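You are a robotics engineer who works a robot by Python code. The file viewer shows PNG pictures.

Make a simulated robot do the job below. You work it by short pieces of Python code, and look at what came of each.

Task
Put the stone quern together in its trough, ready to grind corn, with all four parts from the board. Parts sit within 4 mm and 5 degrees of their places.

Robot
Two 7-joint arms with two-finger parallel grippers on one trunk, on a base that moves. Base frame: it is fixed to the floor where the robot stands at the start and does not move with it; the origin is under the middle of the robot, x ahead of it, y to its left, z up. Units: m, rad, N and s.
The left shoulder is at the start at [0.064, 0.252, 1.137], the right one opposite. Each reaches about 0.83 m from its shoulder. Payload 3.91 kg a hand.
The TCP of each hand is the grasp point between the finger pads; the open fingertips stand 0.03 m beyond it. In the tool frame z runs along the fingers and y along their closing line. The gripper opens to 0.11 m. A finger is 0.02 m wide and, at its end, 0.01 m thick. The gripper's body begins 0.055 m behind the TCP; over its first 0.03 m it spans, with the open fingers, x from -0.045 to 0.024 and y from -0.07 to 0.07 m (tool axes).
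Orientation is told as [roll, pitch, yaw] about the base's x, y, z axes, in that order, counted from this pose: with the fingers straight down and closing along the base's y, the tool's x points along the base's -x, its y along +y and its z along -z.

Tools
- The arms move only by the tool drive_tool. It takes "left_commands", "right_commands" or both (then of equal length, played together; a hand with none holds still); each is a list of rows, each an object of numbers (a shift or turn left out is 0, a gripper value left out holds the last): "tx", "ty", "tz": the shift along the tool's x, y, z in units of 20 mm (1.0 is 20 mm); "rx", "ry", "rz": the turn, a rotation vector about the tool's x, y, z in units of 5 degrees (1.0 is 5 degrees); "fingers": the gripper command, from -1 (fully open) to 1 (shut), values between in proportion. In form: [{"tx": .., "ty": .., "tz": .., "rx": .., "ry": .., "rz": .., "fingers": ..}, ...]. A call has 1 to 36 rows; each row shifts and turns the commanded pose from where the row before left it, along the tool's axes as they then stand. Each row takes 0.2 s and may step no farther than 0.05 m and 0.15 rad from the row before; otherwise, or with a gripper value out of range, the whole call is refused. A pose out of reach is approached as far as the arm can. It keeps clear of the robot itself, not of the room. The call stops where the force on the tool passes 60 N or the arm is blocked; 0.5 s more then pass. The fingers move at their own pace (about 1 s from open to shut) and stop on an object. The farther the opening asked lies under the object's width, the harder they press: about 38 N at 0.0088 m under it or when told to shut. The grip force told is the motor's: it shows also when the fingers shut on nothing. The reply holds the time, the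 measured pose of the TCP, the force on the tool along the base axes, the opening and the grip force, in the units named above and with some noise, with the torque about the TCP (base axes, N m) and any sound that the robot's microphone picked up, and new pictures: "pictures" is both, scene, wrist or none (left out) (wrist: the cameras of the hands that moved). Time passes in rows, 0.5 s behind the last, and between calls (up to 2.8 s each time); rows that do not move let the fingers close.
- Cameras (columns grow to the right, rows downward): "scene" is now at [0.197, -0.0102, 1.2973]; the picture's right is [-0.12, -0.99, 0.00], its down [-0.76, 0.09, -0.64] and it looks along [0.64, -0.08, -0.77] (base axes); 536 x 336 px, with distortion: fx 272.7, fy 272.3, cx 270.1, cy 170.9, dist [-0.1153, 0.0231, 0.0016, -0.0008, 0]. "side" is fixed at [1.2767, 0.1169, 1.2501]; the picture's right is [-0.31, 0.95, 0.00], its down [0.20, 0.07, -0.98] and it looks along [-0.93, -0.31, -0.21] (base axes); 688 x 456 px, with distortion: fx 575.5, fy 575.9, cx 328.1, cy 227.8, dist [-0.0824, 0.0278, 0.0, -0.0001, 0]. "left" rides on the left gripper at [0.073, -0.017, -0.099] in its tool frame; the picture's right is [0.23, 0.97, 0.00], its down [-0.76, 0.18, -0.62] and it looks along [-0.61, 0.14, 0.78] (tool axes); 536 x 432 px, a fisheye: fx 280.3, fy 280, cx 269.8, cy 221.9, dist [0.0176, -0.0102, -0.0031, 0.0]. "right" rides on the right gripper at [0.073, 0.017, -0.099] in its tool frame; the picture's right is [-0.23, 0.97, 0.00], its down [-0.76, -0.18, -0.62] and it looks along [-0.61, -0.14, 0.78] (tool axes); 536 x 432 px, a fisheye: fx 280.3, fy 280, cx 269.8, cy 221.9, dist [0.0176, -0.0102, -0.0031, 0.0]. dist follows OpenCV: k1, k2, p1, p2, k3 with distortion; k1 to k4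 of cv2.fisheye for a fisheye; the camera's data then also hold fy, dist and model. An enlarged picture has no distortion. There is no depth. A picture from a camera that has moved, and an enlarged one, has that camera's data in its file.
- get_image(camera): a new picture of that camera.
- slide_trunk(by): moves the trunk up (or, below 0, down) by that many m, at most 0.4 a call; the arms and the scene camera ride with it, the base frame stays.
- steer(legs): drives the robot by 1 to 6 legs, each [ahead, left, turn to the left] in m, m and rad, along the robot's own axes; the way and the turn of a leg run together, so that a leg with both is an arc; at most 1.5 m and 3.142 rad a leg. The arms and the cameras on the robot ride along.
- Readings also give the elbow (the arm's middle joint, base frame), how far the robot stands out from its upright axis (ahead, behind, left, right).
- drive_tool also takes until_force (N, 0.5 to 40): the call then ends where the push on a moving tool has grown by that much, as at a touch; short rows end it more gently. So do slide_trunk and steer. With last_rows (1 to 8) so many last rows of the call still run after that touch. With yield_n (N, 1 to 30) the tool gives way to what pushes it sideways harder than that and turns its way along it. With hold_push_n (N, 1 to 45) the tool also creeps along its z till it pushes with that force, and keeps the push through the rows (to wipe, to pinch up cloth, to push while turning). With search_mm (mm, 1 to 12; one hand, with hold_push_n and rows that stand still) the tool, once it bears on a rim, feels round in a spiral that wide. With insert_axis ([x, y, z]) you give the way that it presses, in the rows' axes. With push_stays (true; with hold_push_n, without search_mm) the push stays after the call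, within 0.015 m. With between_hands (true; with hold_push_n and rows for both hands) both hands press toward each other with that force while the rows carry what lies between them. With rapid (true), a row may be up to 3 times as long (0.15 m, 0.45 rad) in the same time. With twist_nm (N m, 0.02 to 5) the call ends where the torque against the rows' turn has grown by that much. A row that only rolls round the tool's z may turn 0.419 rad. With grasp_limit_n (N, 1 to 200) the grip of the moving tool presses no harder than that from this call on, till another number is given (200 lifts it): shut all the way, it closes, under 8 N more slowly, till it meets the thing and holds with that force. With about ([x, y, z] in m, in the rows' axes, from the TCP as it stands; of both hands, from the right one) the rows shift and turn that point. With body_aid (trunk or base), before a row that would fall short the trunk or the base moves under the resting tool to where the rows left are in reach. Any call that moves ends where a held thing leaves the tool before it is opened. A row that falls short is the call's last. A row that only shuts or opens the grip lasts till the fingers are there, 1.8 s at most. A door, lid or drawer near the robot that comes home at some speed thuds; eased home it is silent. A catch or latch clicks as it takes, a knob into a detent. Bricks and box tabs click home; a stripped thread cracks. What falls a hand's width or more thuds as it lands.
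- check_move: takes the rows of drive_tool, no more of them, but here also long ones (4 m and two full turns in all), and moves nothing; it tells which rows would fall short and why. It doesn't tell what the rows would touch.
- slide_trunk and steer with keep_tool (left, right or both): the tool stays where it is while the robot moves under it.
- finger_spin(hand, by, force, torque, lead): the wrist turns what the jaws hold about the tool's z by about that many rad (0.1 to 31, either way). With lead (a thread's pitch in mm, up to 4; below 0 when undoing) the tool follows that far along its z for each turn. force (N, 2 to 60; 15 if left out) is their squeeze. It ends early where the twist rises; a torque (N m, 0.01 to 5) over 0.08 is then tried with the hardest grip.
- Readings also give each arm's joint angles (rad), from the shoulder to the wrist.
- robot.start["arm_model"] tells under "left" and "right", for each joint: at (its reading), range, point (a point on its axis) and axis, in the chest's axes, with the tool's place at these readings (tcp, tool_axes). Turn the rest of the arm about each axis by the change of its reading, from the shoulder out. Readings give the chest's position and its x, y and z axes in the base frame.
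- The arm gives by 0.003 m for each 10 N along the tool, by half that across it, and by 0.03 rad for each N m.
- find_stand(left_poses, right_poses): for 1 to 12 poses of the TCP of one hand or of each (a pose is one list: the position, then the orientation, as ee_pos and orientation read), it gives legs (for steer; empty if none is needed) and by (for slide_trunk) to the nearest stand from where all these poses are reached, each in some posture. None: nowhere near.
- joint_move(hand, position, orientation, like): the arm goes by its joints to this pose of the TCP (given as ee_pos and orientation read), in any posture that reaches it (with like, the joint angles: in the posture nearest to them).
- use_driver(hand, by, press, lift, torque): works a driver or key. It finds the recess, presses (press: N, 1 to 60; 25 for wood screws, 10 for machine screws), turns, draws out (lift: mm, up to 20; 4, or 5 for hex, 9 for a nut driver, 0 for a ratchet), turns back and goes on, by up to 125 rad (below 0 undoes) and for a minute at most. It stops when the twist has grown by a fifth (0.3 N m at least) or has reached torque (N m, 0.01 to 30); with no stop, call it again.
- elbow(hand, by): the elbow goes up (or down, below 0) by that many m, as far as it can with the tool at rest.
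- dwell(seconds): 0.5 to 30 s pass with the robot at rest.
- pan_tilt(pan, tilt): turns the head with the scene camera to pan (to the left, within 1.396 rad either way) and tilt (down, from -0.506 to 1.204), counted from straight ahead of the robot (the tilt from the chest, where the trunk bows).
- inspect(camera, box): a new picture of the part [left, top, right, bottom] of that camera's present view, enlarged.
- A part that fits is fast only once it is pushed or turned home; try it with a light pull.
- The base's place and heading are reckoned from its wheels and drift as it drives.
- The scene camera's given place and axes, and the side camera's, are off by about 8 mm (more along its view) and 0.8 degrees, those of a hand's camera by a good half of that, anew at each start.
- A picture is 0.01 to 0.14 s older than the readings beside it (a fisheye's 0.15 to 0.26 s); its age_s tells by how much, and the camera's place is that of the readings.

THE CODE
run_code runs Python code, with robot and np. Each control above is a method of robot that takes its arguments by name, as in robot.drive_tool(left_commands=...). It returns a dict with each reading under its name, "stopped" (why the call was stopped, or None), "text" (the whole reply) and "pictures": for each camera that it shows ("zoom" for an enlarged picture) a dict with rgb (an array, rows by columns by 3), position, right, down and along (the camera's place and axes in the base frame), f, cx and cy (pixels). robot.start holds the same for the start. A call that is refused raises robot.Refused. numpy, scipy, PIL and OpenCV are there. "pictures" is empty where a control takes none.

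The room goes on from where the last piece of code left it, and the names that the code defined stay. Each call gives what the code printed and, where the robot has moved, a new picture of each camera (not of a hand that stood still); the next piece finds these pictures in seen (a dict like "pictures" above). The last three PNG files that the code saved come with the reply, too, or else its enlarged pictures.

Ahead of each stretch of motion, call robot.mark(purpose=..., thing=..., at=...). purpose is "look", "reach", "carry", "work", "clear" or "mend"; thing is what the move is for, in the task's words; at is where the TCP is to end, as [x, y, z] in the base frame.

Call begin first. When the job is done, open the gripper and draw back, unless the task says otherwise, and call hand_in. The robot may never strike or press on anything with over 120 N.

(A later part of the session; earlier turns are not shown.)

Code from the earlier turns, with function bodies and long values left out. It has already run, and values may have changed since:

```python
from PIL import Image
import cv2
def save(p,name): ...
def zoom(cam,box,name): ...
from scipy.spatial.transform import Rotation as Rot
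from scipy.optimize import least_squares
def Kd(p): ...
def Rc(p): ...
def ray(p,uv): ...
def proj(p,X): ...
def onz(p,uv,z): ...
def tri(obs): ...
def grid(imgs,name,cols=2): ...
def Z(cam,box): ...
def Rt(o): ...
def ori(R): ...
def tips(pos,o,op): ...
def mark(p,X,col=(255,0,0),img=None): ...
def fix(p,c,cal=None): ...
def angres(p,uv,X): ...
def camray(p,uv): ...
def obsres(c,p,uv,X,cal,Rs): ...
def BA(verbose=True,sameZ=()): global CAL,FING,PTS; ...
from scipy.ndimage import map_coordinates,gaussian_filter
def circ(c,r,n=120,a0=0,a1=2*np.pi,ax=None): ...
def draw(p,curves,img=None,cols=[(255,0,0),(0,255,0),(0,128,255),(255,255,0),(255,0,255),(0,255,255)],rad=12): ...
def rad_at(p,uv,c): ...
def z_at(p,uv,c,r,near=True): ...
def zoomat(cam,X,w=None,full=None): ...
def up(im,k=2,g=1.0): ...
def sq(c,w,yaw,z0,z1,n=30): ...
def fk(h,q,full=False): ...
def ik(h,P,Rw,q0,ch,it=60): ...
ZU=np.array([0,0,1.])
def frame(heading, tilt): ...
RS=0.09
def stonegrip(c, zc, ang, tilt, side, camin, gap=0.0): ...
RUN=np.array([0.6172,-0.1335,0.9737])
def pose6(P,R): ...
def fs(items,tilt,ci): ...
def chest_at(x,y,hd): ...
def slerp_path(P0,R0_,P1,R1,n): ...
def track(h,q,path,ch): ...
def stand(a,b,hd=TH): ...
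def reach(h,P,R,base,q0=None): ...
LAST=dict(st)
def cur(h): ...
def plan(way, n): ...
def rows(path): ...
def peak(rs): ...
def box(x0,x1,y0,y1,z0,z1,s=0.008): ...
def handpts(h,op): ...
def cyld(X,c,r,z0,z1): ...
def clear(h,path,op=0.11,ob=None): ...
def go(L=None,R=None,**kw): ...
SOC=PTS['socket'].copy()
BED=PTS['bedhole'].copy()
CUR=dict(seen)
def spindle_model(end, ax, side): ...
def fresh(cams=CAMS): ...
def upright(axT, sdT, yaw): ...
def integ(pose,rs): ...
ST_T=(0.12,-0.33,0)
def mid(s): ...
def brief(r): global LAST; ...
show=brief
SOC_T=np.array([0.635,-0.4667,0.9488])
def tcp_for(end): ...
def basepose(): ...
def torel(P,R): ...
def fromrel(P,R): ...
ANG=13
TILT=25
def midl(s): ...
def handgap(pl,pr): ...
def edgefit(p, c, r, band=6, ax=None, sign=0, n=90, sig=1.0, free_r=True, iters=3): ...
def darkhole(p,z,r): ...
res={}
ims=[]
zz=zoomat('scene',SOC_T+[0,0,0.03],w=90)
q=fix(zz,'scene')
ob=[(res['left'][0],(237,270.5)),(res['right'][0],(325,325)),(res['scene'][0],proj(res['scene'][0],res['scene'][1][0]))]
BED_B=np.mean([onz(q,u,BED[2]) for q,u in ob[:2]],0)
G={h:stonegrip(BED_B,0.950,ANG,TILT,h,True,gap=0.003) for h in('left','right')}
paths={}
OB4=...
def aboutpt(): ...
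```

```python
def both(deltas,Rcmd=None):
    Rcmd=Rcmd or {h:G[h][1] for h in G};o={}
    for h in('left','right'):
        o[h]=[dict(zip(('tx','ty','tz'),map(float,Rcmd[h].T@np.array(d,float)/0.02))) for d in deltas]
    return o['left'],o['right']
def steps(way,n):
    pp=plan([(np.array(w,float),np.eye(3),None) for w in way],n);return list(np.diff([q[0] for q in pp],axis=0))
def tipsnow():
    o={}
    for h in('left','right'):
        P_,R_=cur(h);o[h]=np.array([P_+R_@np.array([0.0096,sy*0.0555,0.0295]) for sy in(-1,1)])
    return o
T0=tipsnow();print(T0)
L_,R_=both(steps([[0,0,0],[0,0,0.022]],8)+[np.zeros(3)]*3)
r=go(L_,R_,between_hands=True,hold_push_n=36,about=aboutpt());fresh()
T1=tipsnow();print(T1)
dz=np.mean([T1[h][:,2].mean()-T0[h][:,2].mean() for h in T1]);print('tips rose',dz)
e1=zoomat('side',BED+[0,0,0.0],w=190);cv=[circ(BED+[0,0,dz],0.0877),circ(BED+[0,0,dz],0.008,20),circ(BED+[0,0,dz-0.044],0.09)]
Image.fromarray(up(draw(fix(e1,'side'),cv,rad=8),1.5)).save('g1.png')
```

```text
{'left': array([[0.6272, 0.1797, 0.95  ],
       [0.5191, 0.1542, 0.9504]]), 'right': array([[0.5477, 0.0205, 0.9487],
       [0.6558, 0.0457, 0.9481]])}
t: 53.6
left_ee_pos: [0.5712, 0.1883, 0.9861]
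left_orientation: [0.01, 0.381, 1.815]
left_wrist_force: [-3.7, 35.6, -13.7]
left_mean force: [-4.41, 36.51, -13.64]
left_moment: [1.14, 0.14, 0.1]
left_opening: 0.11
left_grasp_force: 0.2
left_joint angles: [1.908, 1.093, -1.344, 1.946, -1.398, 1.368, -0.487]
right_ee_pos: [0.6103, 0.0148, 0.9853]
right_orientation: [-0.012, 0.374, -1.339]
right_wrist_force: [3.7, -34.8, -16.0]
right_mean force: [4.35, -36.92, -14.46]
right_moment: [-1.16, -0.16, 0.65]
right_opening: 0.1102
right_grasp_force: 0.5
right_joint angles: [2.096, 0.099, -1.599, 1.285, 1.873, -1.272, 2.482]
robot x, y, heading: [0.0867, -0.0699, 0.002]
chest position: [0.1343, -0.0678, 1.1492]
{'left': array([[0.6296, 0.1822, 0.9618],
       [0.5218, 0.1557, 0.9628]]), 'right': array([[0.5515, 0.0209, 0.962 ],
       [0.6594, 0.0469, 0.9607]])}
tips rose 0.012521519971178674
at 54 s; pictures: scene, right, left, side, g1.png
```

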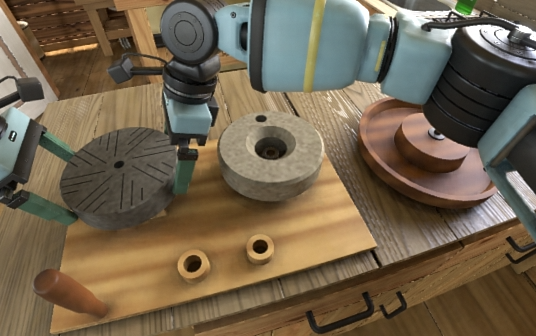

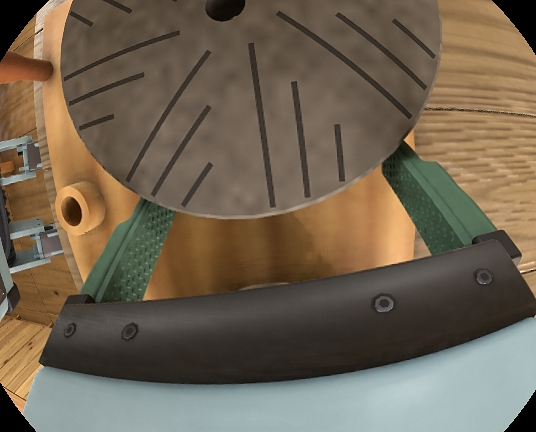

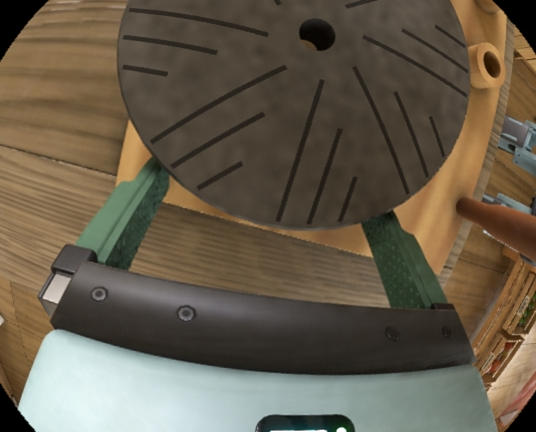

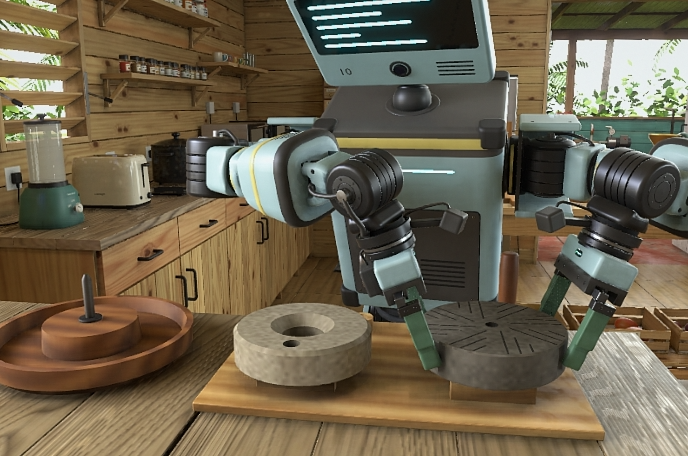

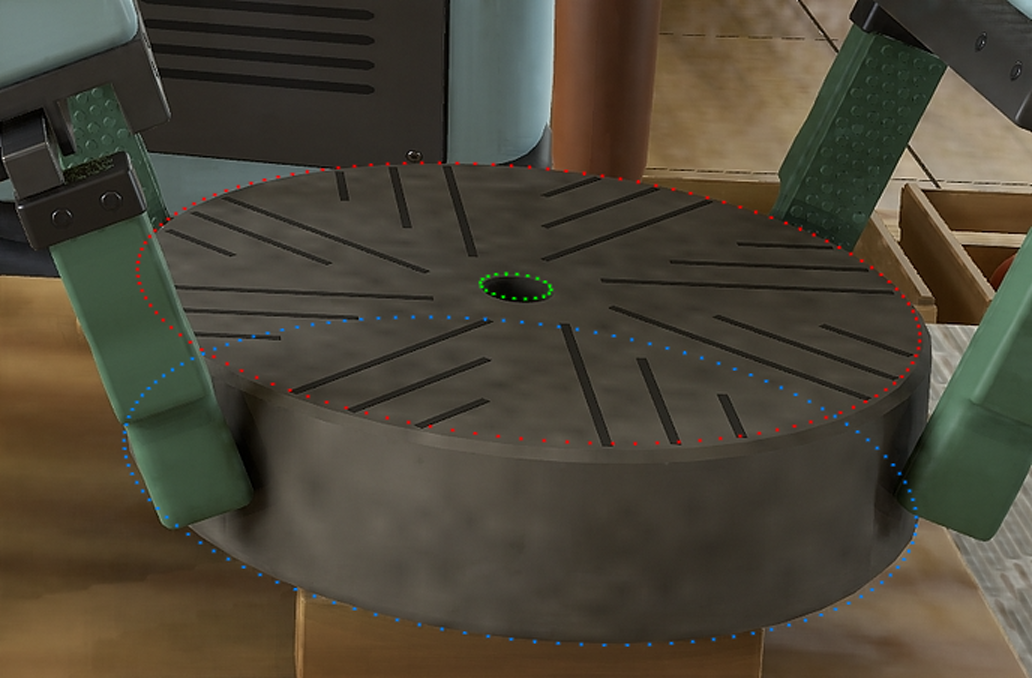

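```python
L_,R_=both(steps([[0,0,0],[0,0,0.065]],8))
r=go(L_,R_,between_hands=True,hold_push_n=37,about=aboutpt())
if not r['stopped'] and LAST['left_wrist_force'][2]<-8:
    o,Rz,h=basepose();dl=Rz.T@(np.array([ST_T[0]+0.003,ST_T[1]-0.005,0])-o)
    r=show(robot.steer(legs=[[float(dl[0]),float(dl[1]),0.0]]))
    r=show(robot.dwell(seconds=0.7));fresh()
print(tipsnow())
```

```text
t: 55.7
left_ee_pos: [0.5716, 0.1876, 1.0519]
left_orientation: [0.011, 0.381, 1.81]
left_wrist_force: [-5.1, 36.4, -12.9]
left_moment: [1.14, 0.16, -0.05]
left_opening: 0.11
left_grasp_force: 0.4
left_joint angles: [2.007, 1.063, -1.267, 1.908, -1.309, 1.504, -0.456]
right_ee_pos: [0.6113, 0.0161, 1.0493]
right_orientation: [-0.014, 0.374, -1.342]
right_wrist_force: [5.0, -36.0, -16.0]
right_moment: [-1.19, -0.19, 0.6]
right_opening: 0.1102
right_grasp_force: 0.5
right_joint angles: [2.18, 0.087, -1.52, 1.248, 1.923, -1.381, 2.496]
robot x, y, heading: [0.0866, -0.0698, 0.002]
chest position: [0.1342, -0.0678, 1.1492]
t: 65.5
left_ee_pos: [0.6072, -0.0742, 1.0506]
left_orientation: [0.012, 0.38, 1.814]
left_wrist_force: [-5.4, 37.6, -13.8]
left_moment: [1.16, 0.17, -0.03]
left_opening: 0.11
left_grasp_force: 1.0
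left_joint angles: [2.007, 1.063, -1.269, 1.908, -1.309, 1.504, -0.457]
right_ee_pos: [0.6463, -0.247, 1.0505]
right_orientation: [-0.013, 0.373, -1.341]
right_wrist_force: [5.2, -37.2, -13.2]
right_moment: [-1.2, -0.19, 0.57]
right_opening: 0.1102
right_grasp_force: 1.1
right_joint angles: [2.18, 0.087, -1.52, 1.246, 1.923, -1.382, 2.496]
robot x, y, heading: [0.1209, -0.3337, -0.002]
chest position: [0.1691, -0.3309, 1.1493]
t: 66.3
left_ee_pos: [0.6058, -0.0758, 1.052]
left_orientation: [0.012, 0.38, 1.814]
left_wrist_force: [-5.2, 36.6, -13.9]
left_mean force: [-5.32, 37.22, -13.57]
left_moment: [1.18, 0.2, -0.06]
left_opening: 0.11
left_grasp_force: 0.2
left_joint angles: [2.007, 1.063, -1.269, 1.908, -1.309, 1.504, -0.457]
right_ee_pos: [0.6464, -0.2466, 1.0505]
right_orientation: [-0.013, 0.373, -1.341]
right_wrist_force: [5.1, -36.6, -14.0]
right_mean force: [5.64, -36.99, -14.39]
right_moment: [-1.16, -0.18, 0.57]
right_opening: 0.1102
right_grasp_force: 0.7
right_joint angles: [2.18, 0.087, -1.52, 1.246, 1.923, -1.382, 2.496]
robot x, y, heading: [0.121, -0.3339, -0.002]
chest position: [0.1692, -0.3313, 1.1498]
{'left': array([[ 0.6642, -0.082 ,  1.0275],
       [ 0.5563, -0.1083,  1.0288]]), 'right': array([[ 0.5876, -0.2404,  1.0272],
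       [ 0.6955, -0.2146,  1.0259]])}
at 66 s; pictures: scene, right, left, side
```

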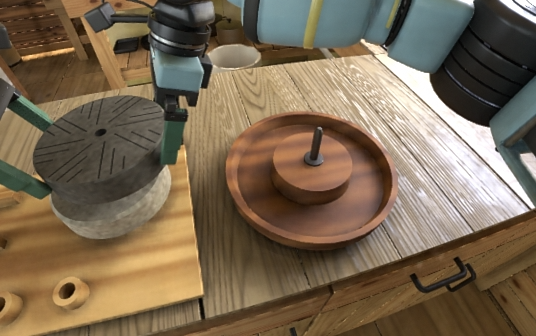

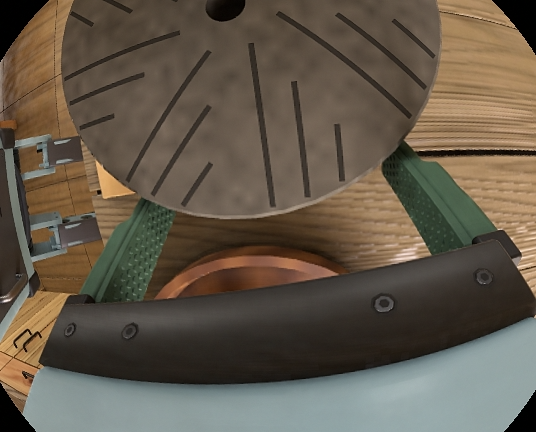

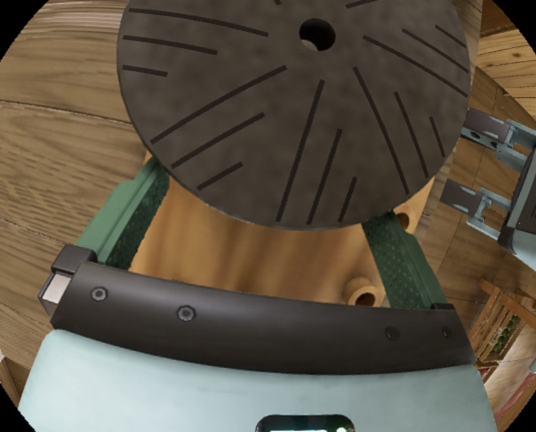

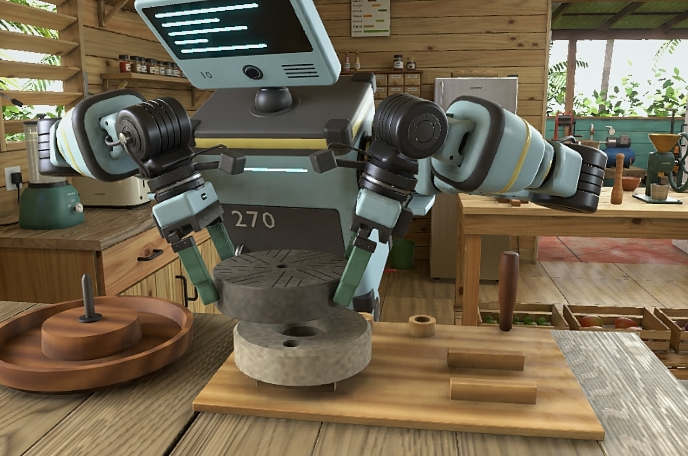

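```python
Tn=tipsnow();cS=np.r_[Tn['left'],Tn['right']].mean(0);top=cS+[0,0,0.0252];print('stone top centre by hands',top)
k1=zoomat('scene',SOC_T+[0,0,0.035],w=90);k2=zoomat('side',SOC+[0,0,0.035],w=115);k3=zoomat('scene',top,w=60);k4=zoomat('side',top-[0.005,-0.002,0],w=115);k5=zoomat('left',top,w=70)
K1,K2,K3,K4,K5=fix(k1,'scene'),fix(k2,'side'),fix(k3,'scene'),fix(k4,'side'),fix(k5,'left')
pedS=edgefit(fix(zoomat('scene',SOC_T,w=110),'scene'),SOC_T,0.0683,band=12);print('ped scene',pedS)
pedW=edgefit(fix(zoomat('side',SOC,w=125),'side'),SOC,0.0683,band=6);print('ped side',pedW)
grid([draw(K1,[circ(pedS[0]+[0,0,0.0035],0.0165,30),circ(pedS[0]+[0,0,0.07],0.003,10),circ(pedS[0],pedS[1])],rad=8),draw(K2,[circ(SOC+[0,0,0.0035],0.0165,30),circ(SOC+[0,0,0.07],0.003,10),circ(SOC,0.0683)],rad=8)],'g1.png')
cv=[circ(top,0.008,30)]
grid([draw(K3,cv,rad=8),draw(K4,cv,rad=8),draw(K5,cv,rad=8)],'g2.png')
```

```text
stone top centre by hands [ 0.6259 -0.1613  1.0525]
ped scene (array([ 0.6334, -0.4685,  0.9488]), np.float64(0.06784851987422683), 0.9647058823529412, 85)
ped side (array([ 0.6308, -0.4647,  0.9492]), np.float64(0.06787384531259658), 0.8620689655172413, 87)
at 66 s; pictures: g1.png, g2.png
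```

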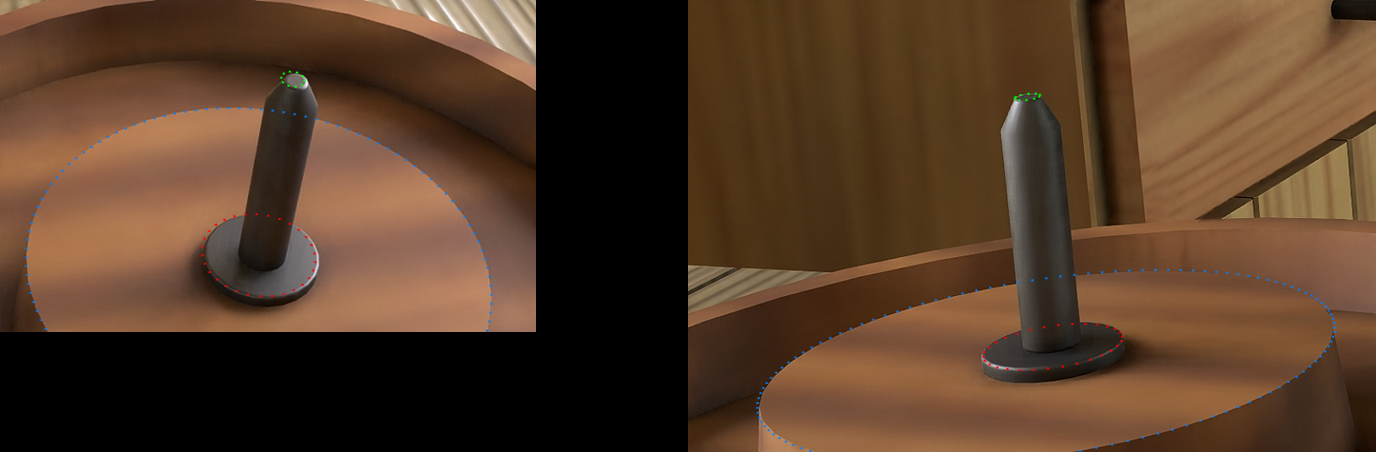

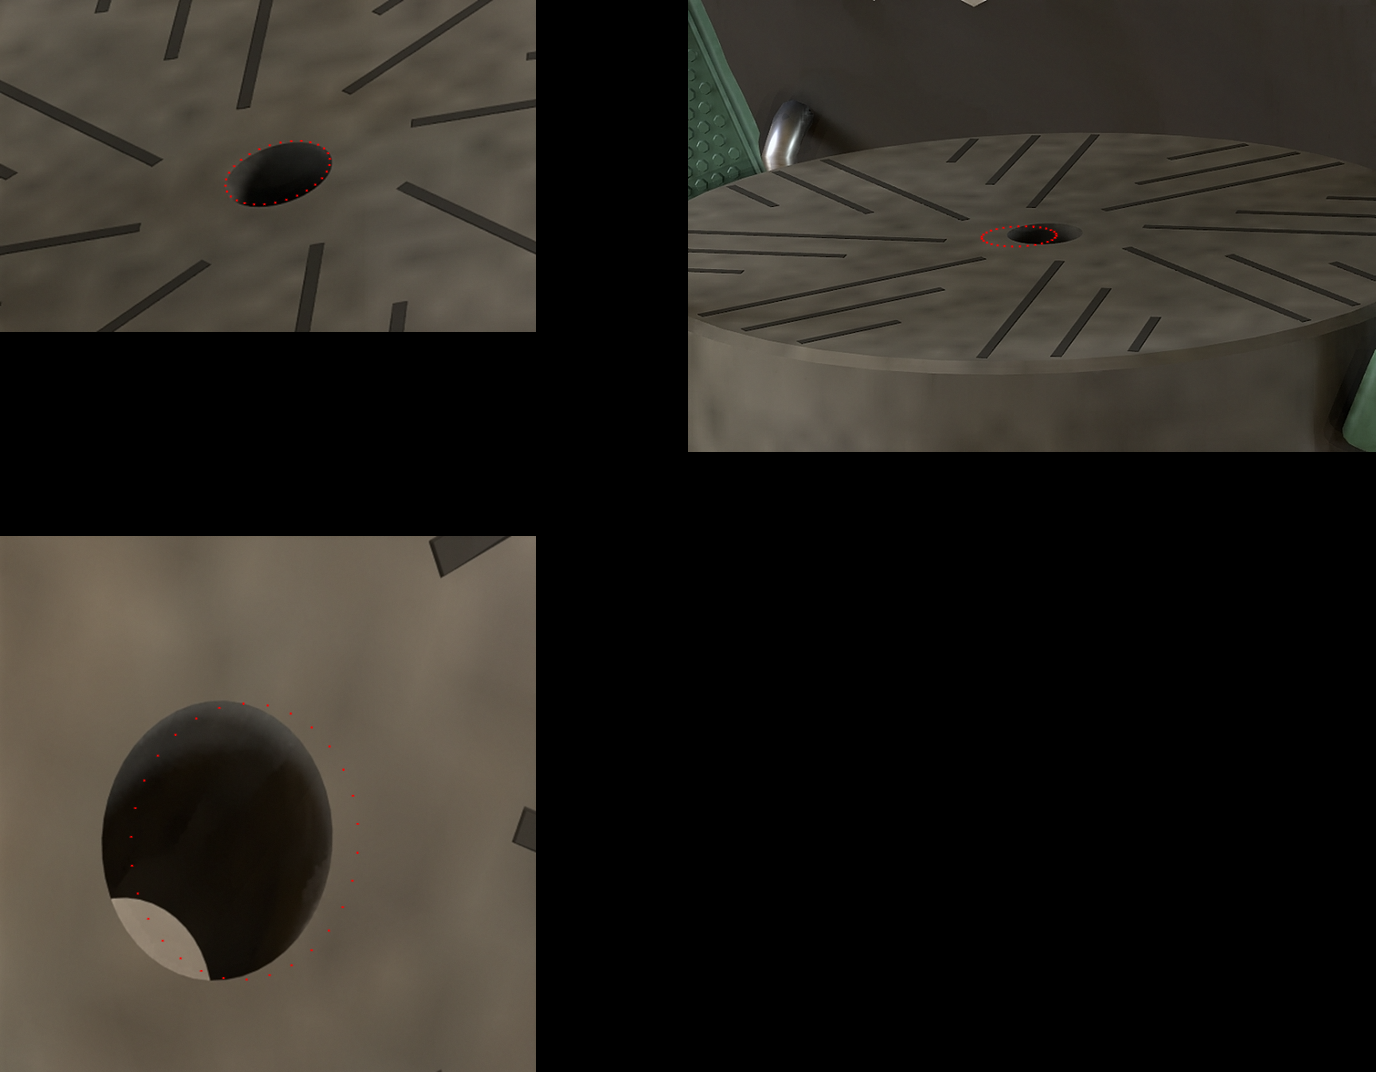

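```python
SPN=np.array([0.6334,-0.4690,0.9488])
d=np.array([SPN[0]-top[0],SPN[1]-top[1],0.026])
L_,R_=both(steps([[0,0,0],[d[0]*0.3,d[1]*0.3,0.026],[d[0]*0.7,d[1]*0.7,0.03],d],24)+[np.zeros(3)]*3)
ck=robot.check_move(left_commands=L_,right_commands=R_)['text'];print(ck)
if 'every row' in ck:
    r=go(L_,R_,between_hands=True,hold_push_n=37,about=aboutpt());fresh()
    Tn=tipsnow();cS=np.r_[Tn['left'],Tn['right']].mean(0);top=cS+[0,0,0.0252];print(Tn,'top',top)
```

```text
every row is in reach
t: 72.1
left_ee_pos: [0.627, -0.4435, 1.0874]
left_orientation: [0.003, 0.532, 1.814]
left_wrist_force: [-6.2, 21.7, -0.3]
left_mean force: [-5.1, 18.68, -0.85]
left_moment: [-3.08, -0.75, 0.34]
left_opening: 0.1099
left_grasp_force: 0.1
left_joint angles: [2.098, 0.131, -1.319, 1.494, -1.546, 1.306, 0.051]
right_ee_pos: [0.6383, -0.495, 1.0878]
right_orientation: [-0.004, 0.531, -1.37]
right_wrist_force: [5.1, -20.2, -0.2]
right_mean force: [5.22, -18.46, 0.69]
right_moment: [3.11, 0.8, -0.39]
right_opening: 0.1101
right_grasp_force: 0.0
right_joint angles: [2.089, 0.764, -1.321, 1.616, 2.042, -1.518, 2.281]
robot x, y, heading: [0.121, -0.3339, -0.002]
chest position: [0.1668, -0.3325, 1.1505]
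{'left': array([[ 0.6864, -0.4528,  1.0667],
       [ 0.5786, -0.4794,  1.067 ]]), 'right': array([[ 0.5792, -0.4835,  1.0674],
       [ 0.6879, -0.4611,  1.067 ]])} top [ 0.633  -0.4692  1.0922]
at 72 s; pictures: scene, right, left, side
```

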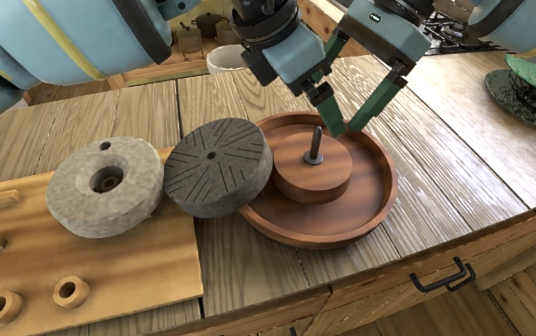

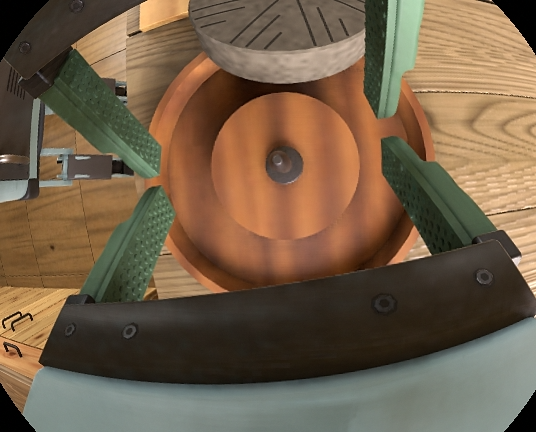

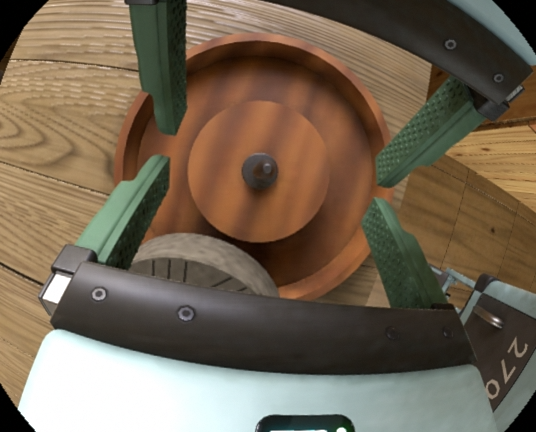

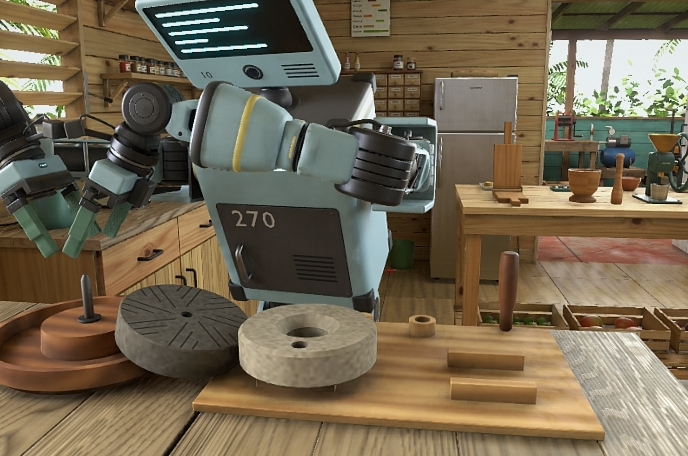

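```python
print(r['text'])
w1=Z('scene',[30,100,290,260]);w2=Z('side',[80,260,400,420]);w3=Z('side',[90,270,270,390])
Image.fromarray(up(w1['rgb'],2,0.8)).save('g1.png');Image.fromarray(up(w2['rgb'],1.6,0.7)).save('g2.png');Image.fromarray(up(w3['rgb'],1.6,0.7)).save('g3.png')
```

```text
t: 72.1
left_ee_pos: [0.627, -0.4435, 1.0874]
left_orientation: [0.003, 0.532, 1.814]
left_wrist_force: [-6.2, 21.7, -0.3]
left_mean force: [-5.1, 18.68, -0.85]
left_moment: [-3.08, -0.75, 0.34]
left_opening: 0.1099
left_grasp_force: 0.1
left_joint angles: [2.098, 0.131, -1.319, 1.494, -1.546, 1.306, 0.051]
left_elbow: [0.5175, -0.063, 1.1693]
right_ee_pos: [0.6383, -0.495, 1.0878]
right_orientation: [-0.004, 0.531, -1.37]
right_wrist_force: [5.1, -20.2, -0.2]
right_mean force: [5.22, -18.46, 0.69]
right_moment: [3.11, 0.8, -0.39]
right_opening: 0.1101
right_grasp_force: 0.0
right_joint angles: [2.089, 0.764, -1.321, 1.616, 2.042, -1.518, 2.281]
right_elbow: [0.4423, -0.7952, 1.1628]
left joints allow a turn about the tool's z of: [2.967, -2.967]
right joints allow a turn about the tool's z of: [0.698, -5.411]
trunk travel left (down, up): [-0.404, 0.11]
robot x, y, heading: [0.121, -0.3339, -0.002]
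stands out: [0.593, 0.289, 0.333, 0.536]
chest position: [0.1668, -0.3325, 1.1505]
chest axes: [[0.8957, -0.002, -0.4446], [0.0022, 1.0, 0.0], [0.4446, -0.001, 0.8957]]
head pan, tilt: [-0.122, 0.876]
at 72 s; pictures: g1.png, g2.png, g3.png
```

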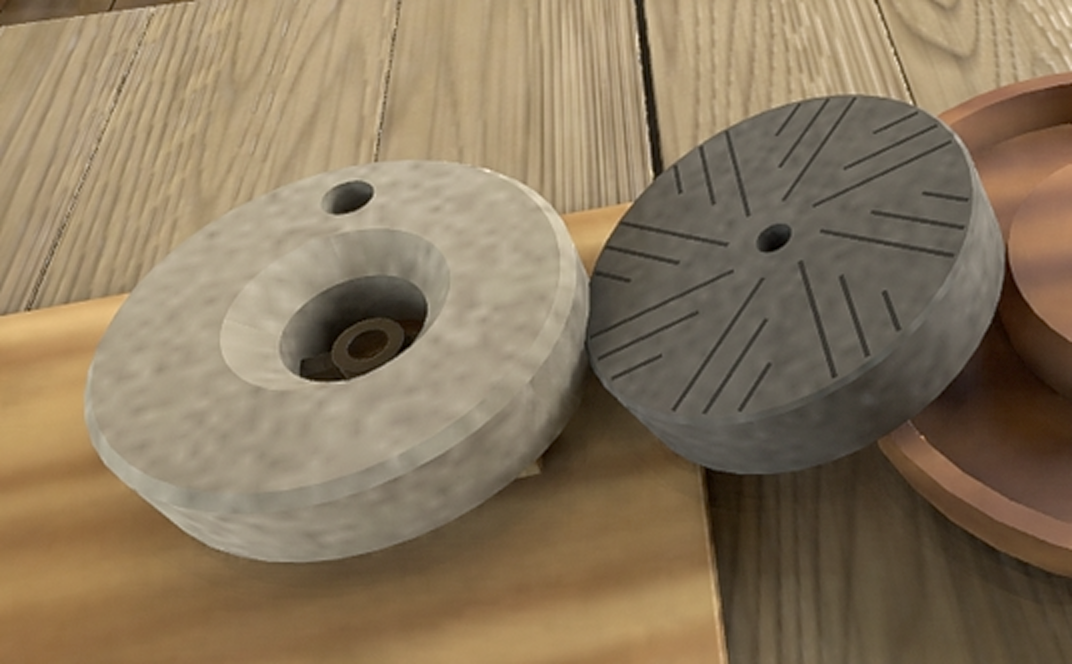

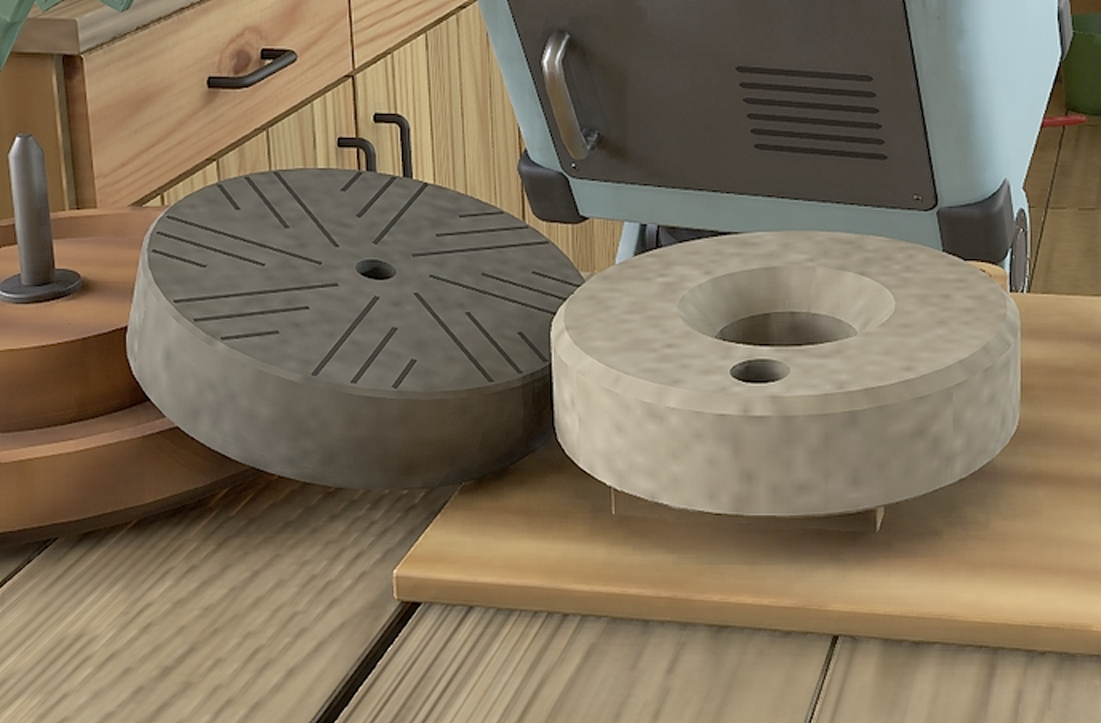

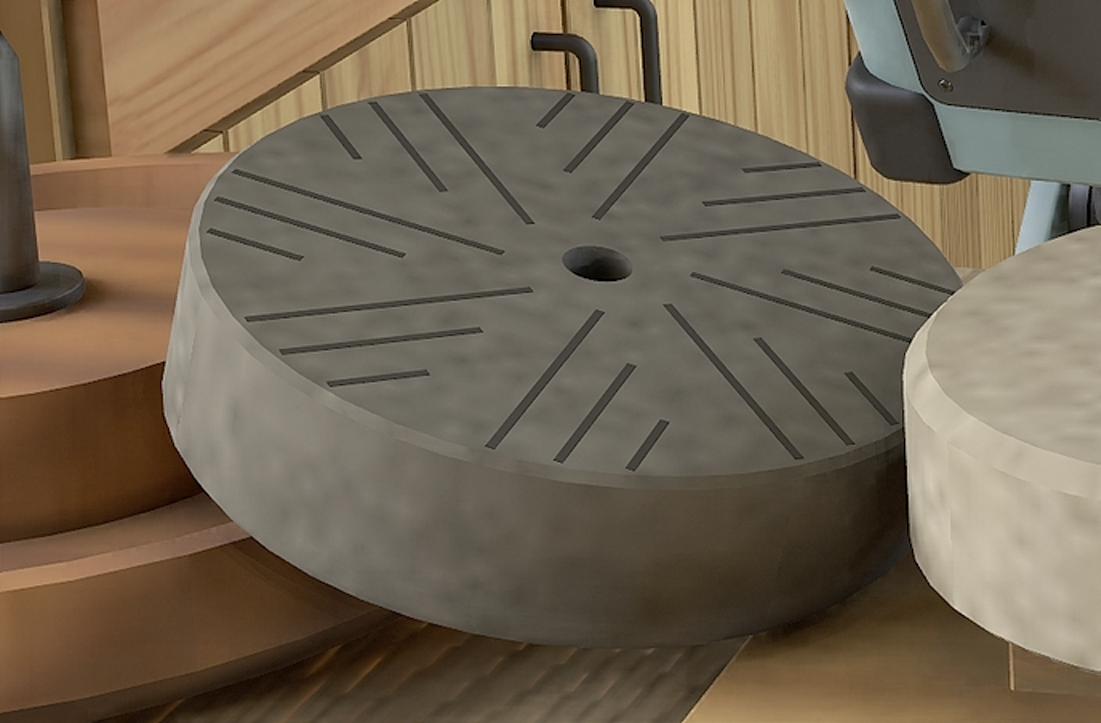

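```python
rg=np.mean([np.linalg.norm((PTS[f'G{i}']-PTS['bedhole'])[:2]) for i in range(1,7)]);print(rg)
def unup(uv,k): return (np.array(uv,float)+0.5)/k-0.5
def pnp_bed(p,uv,c0):
    loc=np.r_[[[rg*np.cos(-k*np.pi/4),rg*np.sin(-k*np.pi/4),0] for k in range(8)],[[0,0,0]]];best=None
    for a in np.arange(0,6.28,0.8):
        f=least_squares(lambda x:(proj(p,x[:3]+(Rot.from_rotvec([x[3],x[4],0])*Rot.from_euler('z',x[5])).apply(loc))-uv).ravel(),np.r_[c0,-0.2,0,a],x_scale=[.01]*3+[.1]*3)
        if best is None or f.cost<best.cost: best=f
    x=best.x;n=Rot.from_rotvec([x[3],x[4],0]).apply(ZU);return x[:3],n,np.sqrt(2*best.cost/18)
uvS=unup([(358,158),(540,126),(744,171),(872,269),(849,374),(665,422),(428,373),(302,258),(597,263)],1.6)
uvC=unup([(681,192),(777,134),(874,132),(923,193),(885,292),(769,364),(661,357),(629,280),(774,238)],2)
cW,nW,e_=pnp_bed(fix(w3,'side'),uvS,[0.62,-0.29,0.975]);print('world',cW,nW,e_,np.degrees(np.arccos(nW[2])))
cO,nO,e_=pnp_bed(fix(w1,'scene'),uvC,[0.62,-0.29,0.975]);print('odom',cO,nO,e_,np.degrees(np.arccos(nO[2])))
q=fix(w1,'scene');c0=onz(q,unup((335,307),2),0.9747);print(c0,edgefit(q,c0,0.042,band=5))
q=fix(w2,'side');c0=onz(q,unup((786,304),1.6),0.9747);print(c0,edgefit(q,c0,0.042,band=5))
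print('rhole',onz(fix(w1,'scene'),unup((348,197),2),0.9747),onz(fix(w2,'side'),unup((760,371),1.6),0.9747))
# trough rim and the spindle, from the hand cameras that now look straight down on them
for c in('left','right'):
    zz=zoomat(c,SPN,w=190);q=fix(zz,c);print(c,'ped',edgefit(q,SPN+[0.002,0,0],0.068,band=12))
zz=zoomat('scene',SPN,w=110);print('scene ped',edgefit(fix(zz,'scene'),SPN,0.068,band=8))
zz=zoomat('side',SOC,w=125);print('side ped',edgefit(fix(zz,'side'),SOC,0.068,band=6))
t1=zoomat('scene',SPN,w=220);t2=zoomat('side',SOC,w=260);t3=zoomat('left',SPN,w=330)
cv=lambda c:[circ([c[0],c[1],0.936],0.15),circ([c[0],c[1],0.936],0.14),circ([c[0],c[1],0.91],0.125)]
grid([draw(fix(t1,'scene'),cv(SPN),rad=8),draw(fix(t2,'side'),cv(SOC),rad=8),draw(fix(t3,'left'),cv(SPN+[.002,0,0]),rad=8)],'g1.png')
```

```text
0.06681903984358914
world [ 0.631  -0.298   0.9756] [0.0131 0.2948 0.9555] 0.27039238138261307 17.163591113427575
odom [ 0.6354 -0.3013  0.9769] [0.0091 0.2923 0.9563] 0.2452148816200657 17.001933446048383
[ 0.621  -0.1294  0.9747] (array([ 0.6226, -0.13  ,  0.9747]), np.float64(0.04176864846756618), 0.8275862068965517, 87)
[ 0.6177 -0.1262  0.9747] (array([ 0.6175, -0.1263,  0.9747]), np.float64(0.04170833554407888), 0.7261904761904762, 84)
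rhole [ 0.6853 -0.1179  0.9747] [ 0.6803 -0.1133  0.9747]
left ped (array([ 0.6343, -0.4726,  0.9488]), np.float64(0.0680072998019317), 0.9659090909090909, 88)
right ped (array([ 0.6336, -0.4688,  0.9488]), np.float64(0.06808244600031492), 0.9666666666666667, 90)
scene ped (array([ 0.6337, -0.47  ,  0.9488]), np.float64(0.06787150746534402), 0.9655172413793104, 87)
side ped (array([ 0.6311, -0.4662,  0.9492]), np.float64(0.06784559819493687), 0.7936507936507936, 63)
at 72 s; pictures: g1.png
```

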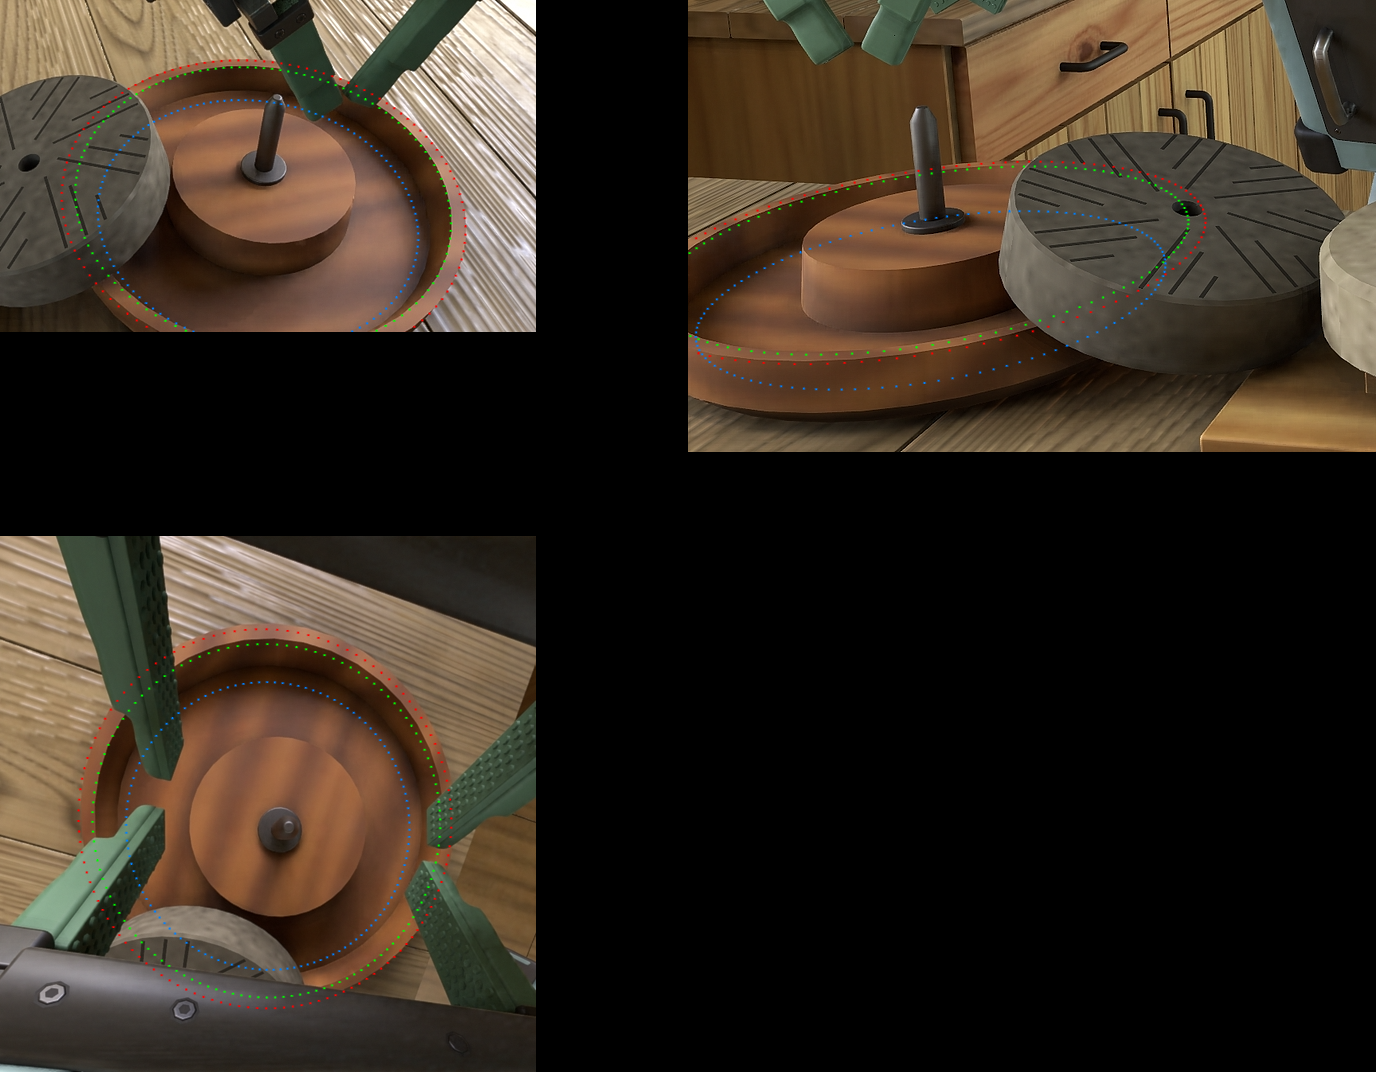

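```python
cB=np.array([0.6352,-0.3013,0.9763]);nB_=(nW+nO)/2;nB_/=np.linalg.norm(nB_)
RUN2=np.array([0.6226,-0.130,0.9747]);SPN=np.array([0.634,-0.4703,0.9488])
def tiltrot(n):
    k=np.cross(ZU,n);s=np.linalg.norm(k);return Rot.from_rotvec(k/s*np.arctan2(s,n[2])).as_matrix()
def grip2(c,n,depth,ang,tiltw,side,gap=0.0):
    # contact corners on the wall of a stone with top centre c and normal n; tiltw: the hand's lean from upright
    Q=tiltrot(n) if n[2]<0.999999 else np.eye(3);sg=1 if side=='left' else -1
    u=Q@Rot.from_euler('z',ang,degrees=True).apply([0,1.,0])*sg
    slope=np.degrees(np.arcsin(-u[2]))
    R=Q@stonegrip(np.zeros(3),0,ang,tiltw-slope,side,True)[1]
    contact=c-n*depth+u*(np.sqrt(RS**2-0.0555**2)+gap)
    return contact-R@np.array([0.0096,0,0.0295]),R
def stoned(X,c,n,ch=0.003,h=0.044):
    Y=(X-c)@(tiltrot(n) if n[2]<0.999999 else np.eye(3));r_=np.hypot(Y[:,0],Y[:,1])-0.09;z=Y[:,2]
    return np.maximum.reduce([r_,z,-h-z,(r_+z+ch)/2**.5]).min()
FP=np.r_[box(-.0096,.0096,.0555,.066,-.055,.0295,0.003),box(-.0096,.0096,-.066,-.0555,-.055,.0295,0.003)]
ANG2=4.0
for tl in(19,21,23):
  for dep in(0.014,0.02):
    P_,R_=grip2(cB,nB_,dep,ANG2,tl,'left',gap=0.003)
    print(tl,dep,[(round(stoned(P_-R_[:,2]*s+FP@R_.T,cB,nB_),4),round(stoned(P_-R_[:,2]*s+FP@R_.T,RUN2,ZU,0.005),4)) for s in(0,0.01,0.02,0.03)])
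G2={'left':grip2(cB,nB_,0.017,ANG2,21,'left',0.003),'right':grip2(cB,nB_,0.017,ANG2,21,'right',0.004)}
OB5={'spindle':(SPN,0.007,0.9,1.02),'ped':(SPN,0.07,0.9,0.949),'run':(RUN2,0.09,0.9,0.975)}
base=(*LAST['robot x, y, heading'][:2],0)
for h in G2: print(h,G2[h][0],np.degrees(ori(G2[h][1])),clear(h,[(*G2[h],0.11)],ob=OB5),reach(h,*G2[h],base,LAST[h+'_joint angles']))
print('hand gap',handgap([G2['left']],[G2['right']]))
print('side counter corner',onz(fix(CUR['side'],'side'),[(100,250),(45,225),(0,243)],0.9))
```

```text
19 0.014 [(np.float64(0.0024), np.float64(0.0031)), (np.float64(0.0027), np.float64(0.003)), (np.float64(0.0084), np.float64(0.0033)), (np.float64(0.016), np.float64(0.0029))]
19 0.02 [(np.float64(0.0024), np.float64(0.003)), (np.float64(0.0027), np.float64(0.0027)), (np.float64(0.0042), np.float64(0.0031)), (np.float64(0.0115), np.float64(0.0028))]
21 0.014 [(np.float64(0.0024), np.float64(0.0023)), (np.float64(0.0029), np.float64(0.002)), (np.float64(0.0088), np.float64(0.0022)), (np.float64(0.0163), np.float64(0.0022))]
21 0.02 [(np.float64(0.0024), np.float64(0.002)), (np.float64(0.0029), np.float64(0.0018)), (np.float64(0.0046), np.float64(0.0018)), (np.float64(0.012), np.float64(0.0019))]
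23 0.014 [(np.float64(0.0024), np.float64(0.0011)), (np.float64(0.0032), np.float64(0.0013)), (np.float64(0.0092), np.float64(0.0009)), (np.float64(0.0168), np.float64(0.0013))]
23 0.02 [(np.float64(0.0024), np.float64(0.0005)), (np.float64(0.0032), np.float64(0.0009)), (np.float64(0.0049), np.float64(0.0005)), (np.float64(0.0126), np.float64(0.0007))]
left [ 0.6292 -0.2163  0.9626] [ 1.9381 20.9978 94.4245] {'runf': 0.0, 'runb': 0.022} left q[ 1.94  0.69 -1.43  1.79 -1.45  1.34 -0.42] e0.0000 margin0.67 elbow z1.11
right [ 0.6424 -0.3971  1.006 ] [ -1.9379  20.9803 -86.9643] {'pedf': 0.031, 'spindleb': 0.022} right q[ 2.13  0.53 -1.56  1.63  1.87 -1.33  2.6 ] e0.0000 margin0.41 elbow z1.16
hand gap 0.068
side counter corner [[ 0.1037 -0.8855  0.9   ]
 [-0.124  -1.2901  0.9   ]
 [ 0.1153 -1.2208  0.9   ]]
at 72 s; pictures: none, as the robot has not moved
```

```python
G2={'left':grip2(cB,nB_,0.016,ANG2,20,'left',0.0032),'right':grip2(cB,nB_,0.016,ANG2,22,'right',0.004)}
HV={'left':(G2['left'][0]-G2['left'][1][:,2]*0.055,G2['left'][1]),'right':(G2['right'][0]+[0,-0.004,0.04],G2['right'][1])}
PLn,RLn=cur('left');PRn,RRn=cur('right')
# the commanded poses lie a little inside the measured ones while the hands press
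sL=(PLn+[0,-0.006,0],G['left'][1]);sR=(PRn+[0,0.006,0],G['right'][1])
pl=plan([(*sL,None),(np.array([0.628,-0.33,1.085]),G['left'][1],None),(np.array([0.628,-0.22,1.06]),HV['left'][1],None),(*HV['left'],None)],16)
pr=[(*sR,None)]*4+plan([(*sR,None),(np.array([0.641,-0.44,1.08]),HV['right'][1],None),(*HV['right'],None)],12)
print(peak(rows(pl)),clear('left',pl,ob=OB5),clear('right',pr,ob=OB5),[round(min(stoned(P+np.r_[handpts(h,0.11)]@R.T,cB,nB_) for P,R,_ in pp),3) for h,pp in(('left',pl),('right',pr))])
robot.mark(purpose='mend',thing='bed stone',at=G2['left'][0].tolist())
r=go(rows(pl)+[{},{}],rows(pr)+[{},{}]);fresh()
for h in HV: print(h,HV[h][0],ori(HV[h][1]))
```

```text
(np.float64(0.0267), np.float64(0.057)) {'runf': 0.007} {'spindlef': 0.055} [np.float64(0.038), np.float64(0.027)]
t: 75.7
left_ee_pos: [0.6287, -0.1982, 1.0118]
left_orientation: [0.036, 0.348, 1.647]
left_wrist_force: [0.0, 0.0, -0.6]
left_mean force: [-0.42, 0.2, 0.45]
left_moment: [0.01, -0.01, 0.0]
left_opening: 0.1099
left_grasp_force: 0.1
left_joint angles: [1.943, 0.71, -1.316, 1.775, -1.417, 1.478, -0.433]
right_ee_pos: [0.6384, -0.4004, 1.0431]
right_orientation: [-0.03, 0.386, -1.518]
right_wrist_force: [0.7, 0.9, 0.1]
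right_mean force: [-0.06, -0.15, -0.38]
right_moment: [0.0, 0.01, 0.05]
right_opening: 0.1101
right_grasp_force: 0.0
right_joint angles: [2.094, 0.531, -1.436, 1.627, 1.855, -1.415, 2.616]
robot x, y, heading: [0.121, -0.3339, -0.002]
chest position: [0.1674, -0.3322, 1.1522]
left [ 0.6297 -0.1974  1.0155] [0.0336 0.349  1.6474]
right [ 0.6424 -0.4012  1.0466] [-0.0341  0.3836 -1.5185]
at 76 s; pictures: scene, right, left, side
```

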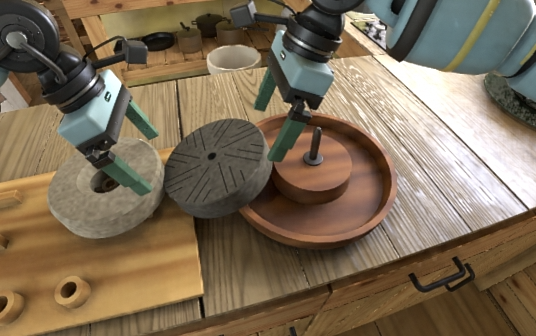

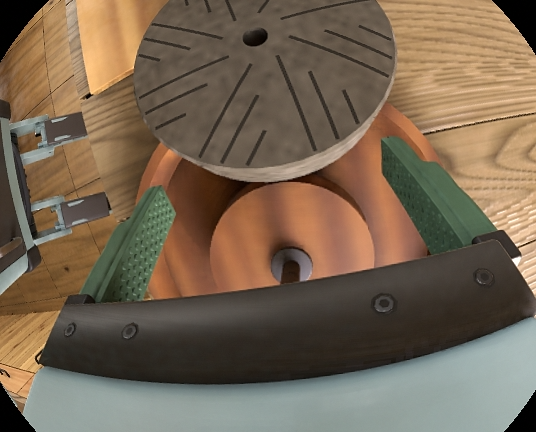

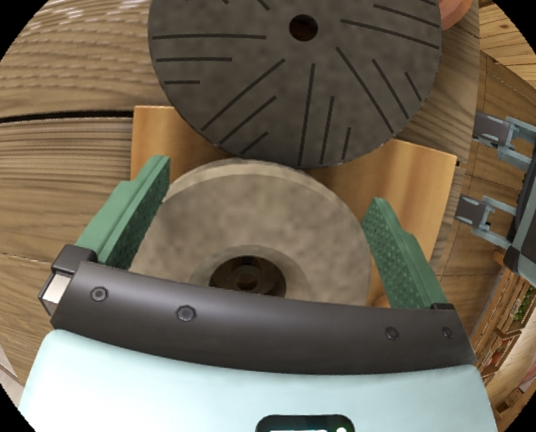

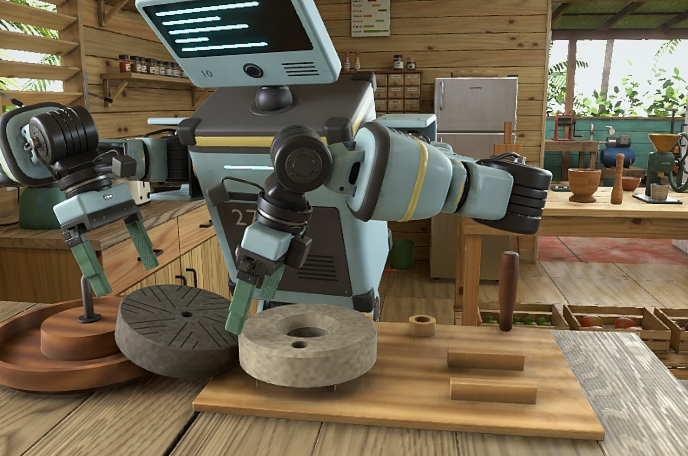

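```python
v1=Z('left',[130,60,410,286]);v2=Z('right',[120,0,410,234])
def gt(h):
    P_,R_=G2[h];return np.array([P_+R_@np.array([x,sy*0.0555,0.0295]) for sy in(-1,1) for x in np.linspace(-.0096,.0096,5)])
cv=[circ(cB,0.0877,150,ax=nB_),circ(RUN2,0.085,150),circ(RUN2,0.042,60),circ(RUN2-[0,0,0.005],0.09,150),np.r_[gt('left'),gt('right')],circ(cB,0.008,20,ax=nB_)]
Image.fromarray(draw(dict(fix(v1,'left')),cv,img=up(v1['rgb'],1,.8),rad=8)).resize((v1['rgb'].shape[1]*2,v1['rgb'].shape[0]*2),Image.BICUBIC).save('g1.png')
Image.fromarray(draw(dict(fix(v2,'right')),cv,img=up(v2['rgb'],1,.8),rad=8)).resize((v2['rgb'].shape[1]*2,v2['rgb'].shape[0]*2),Image.BICUBIC).save('g2.png')
```

```text
at 76 s; pictures: g1.png, g2.png
```

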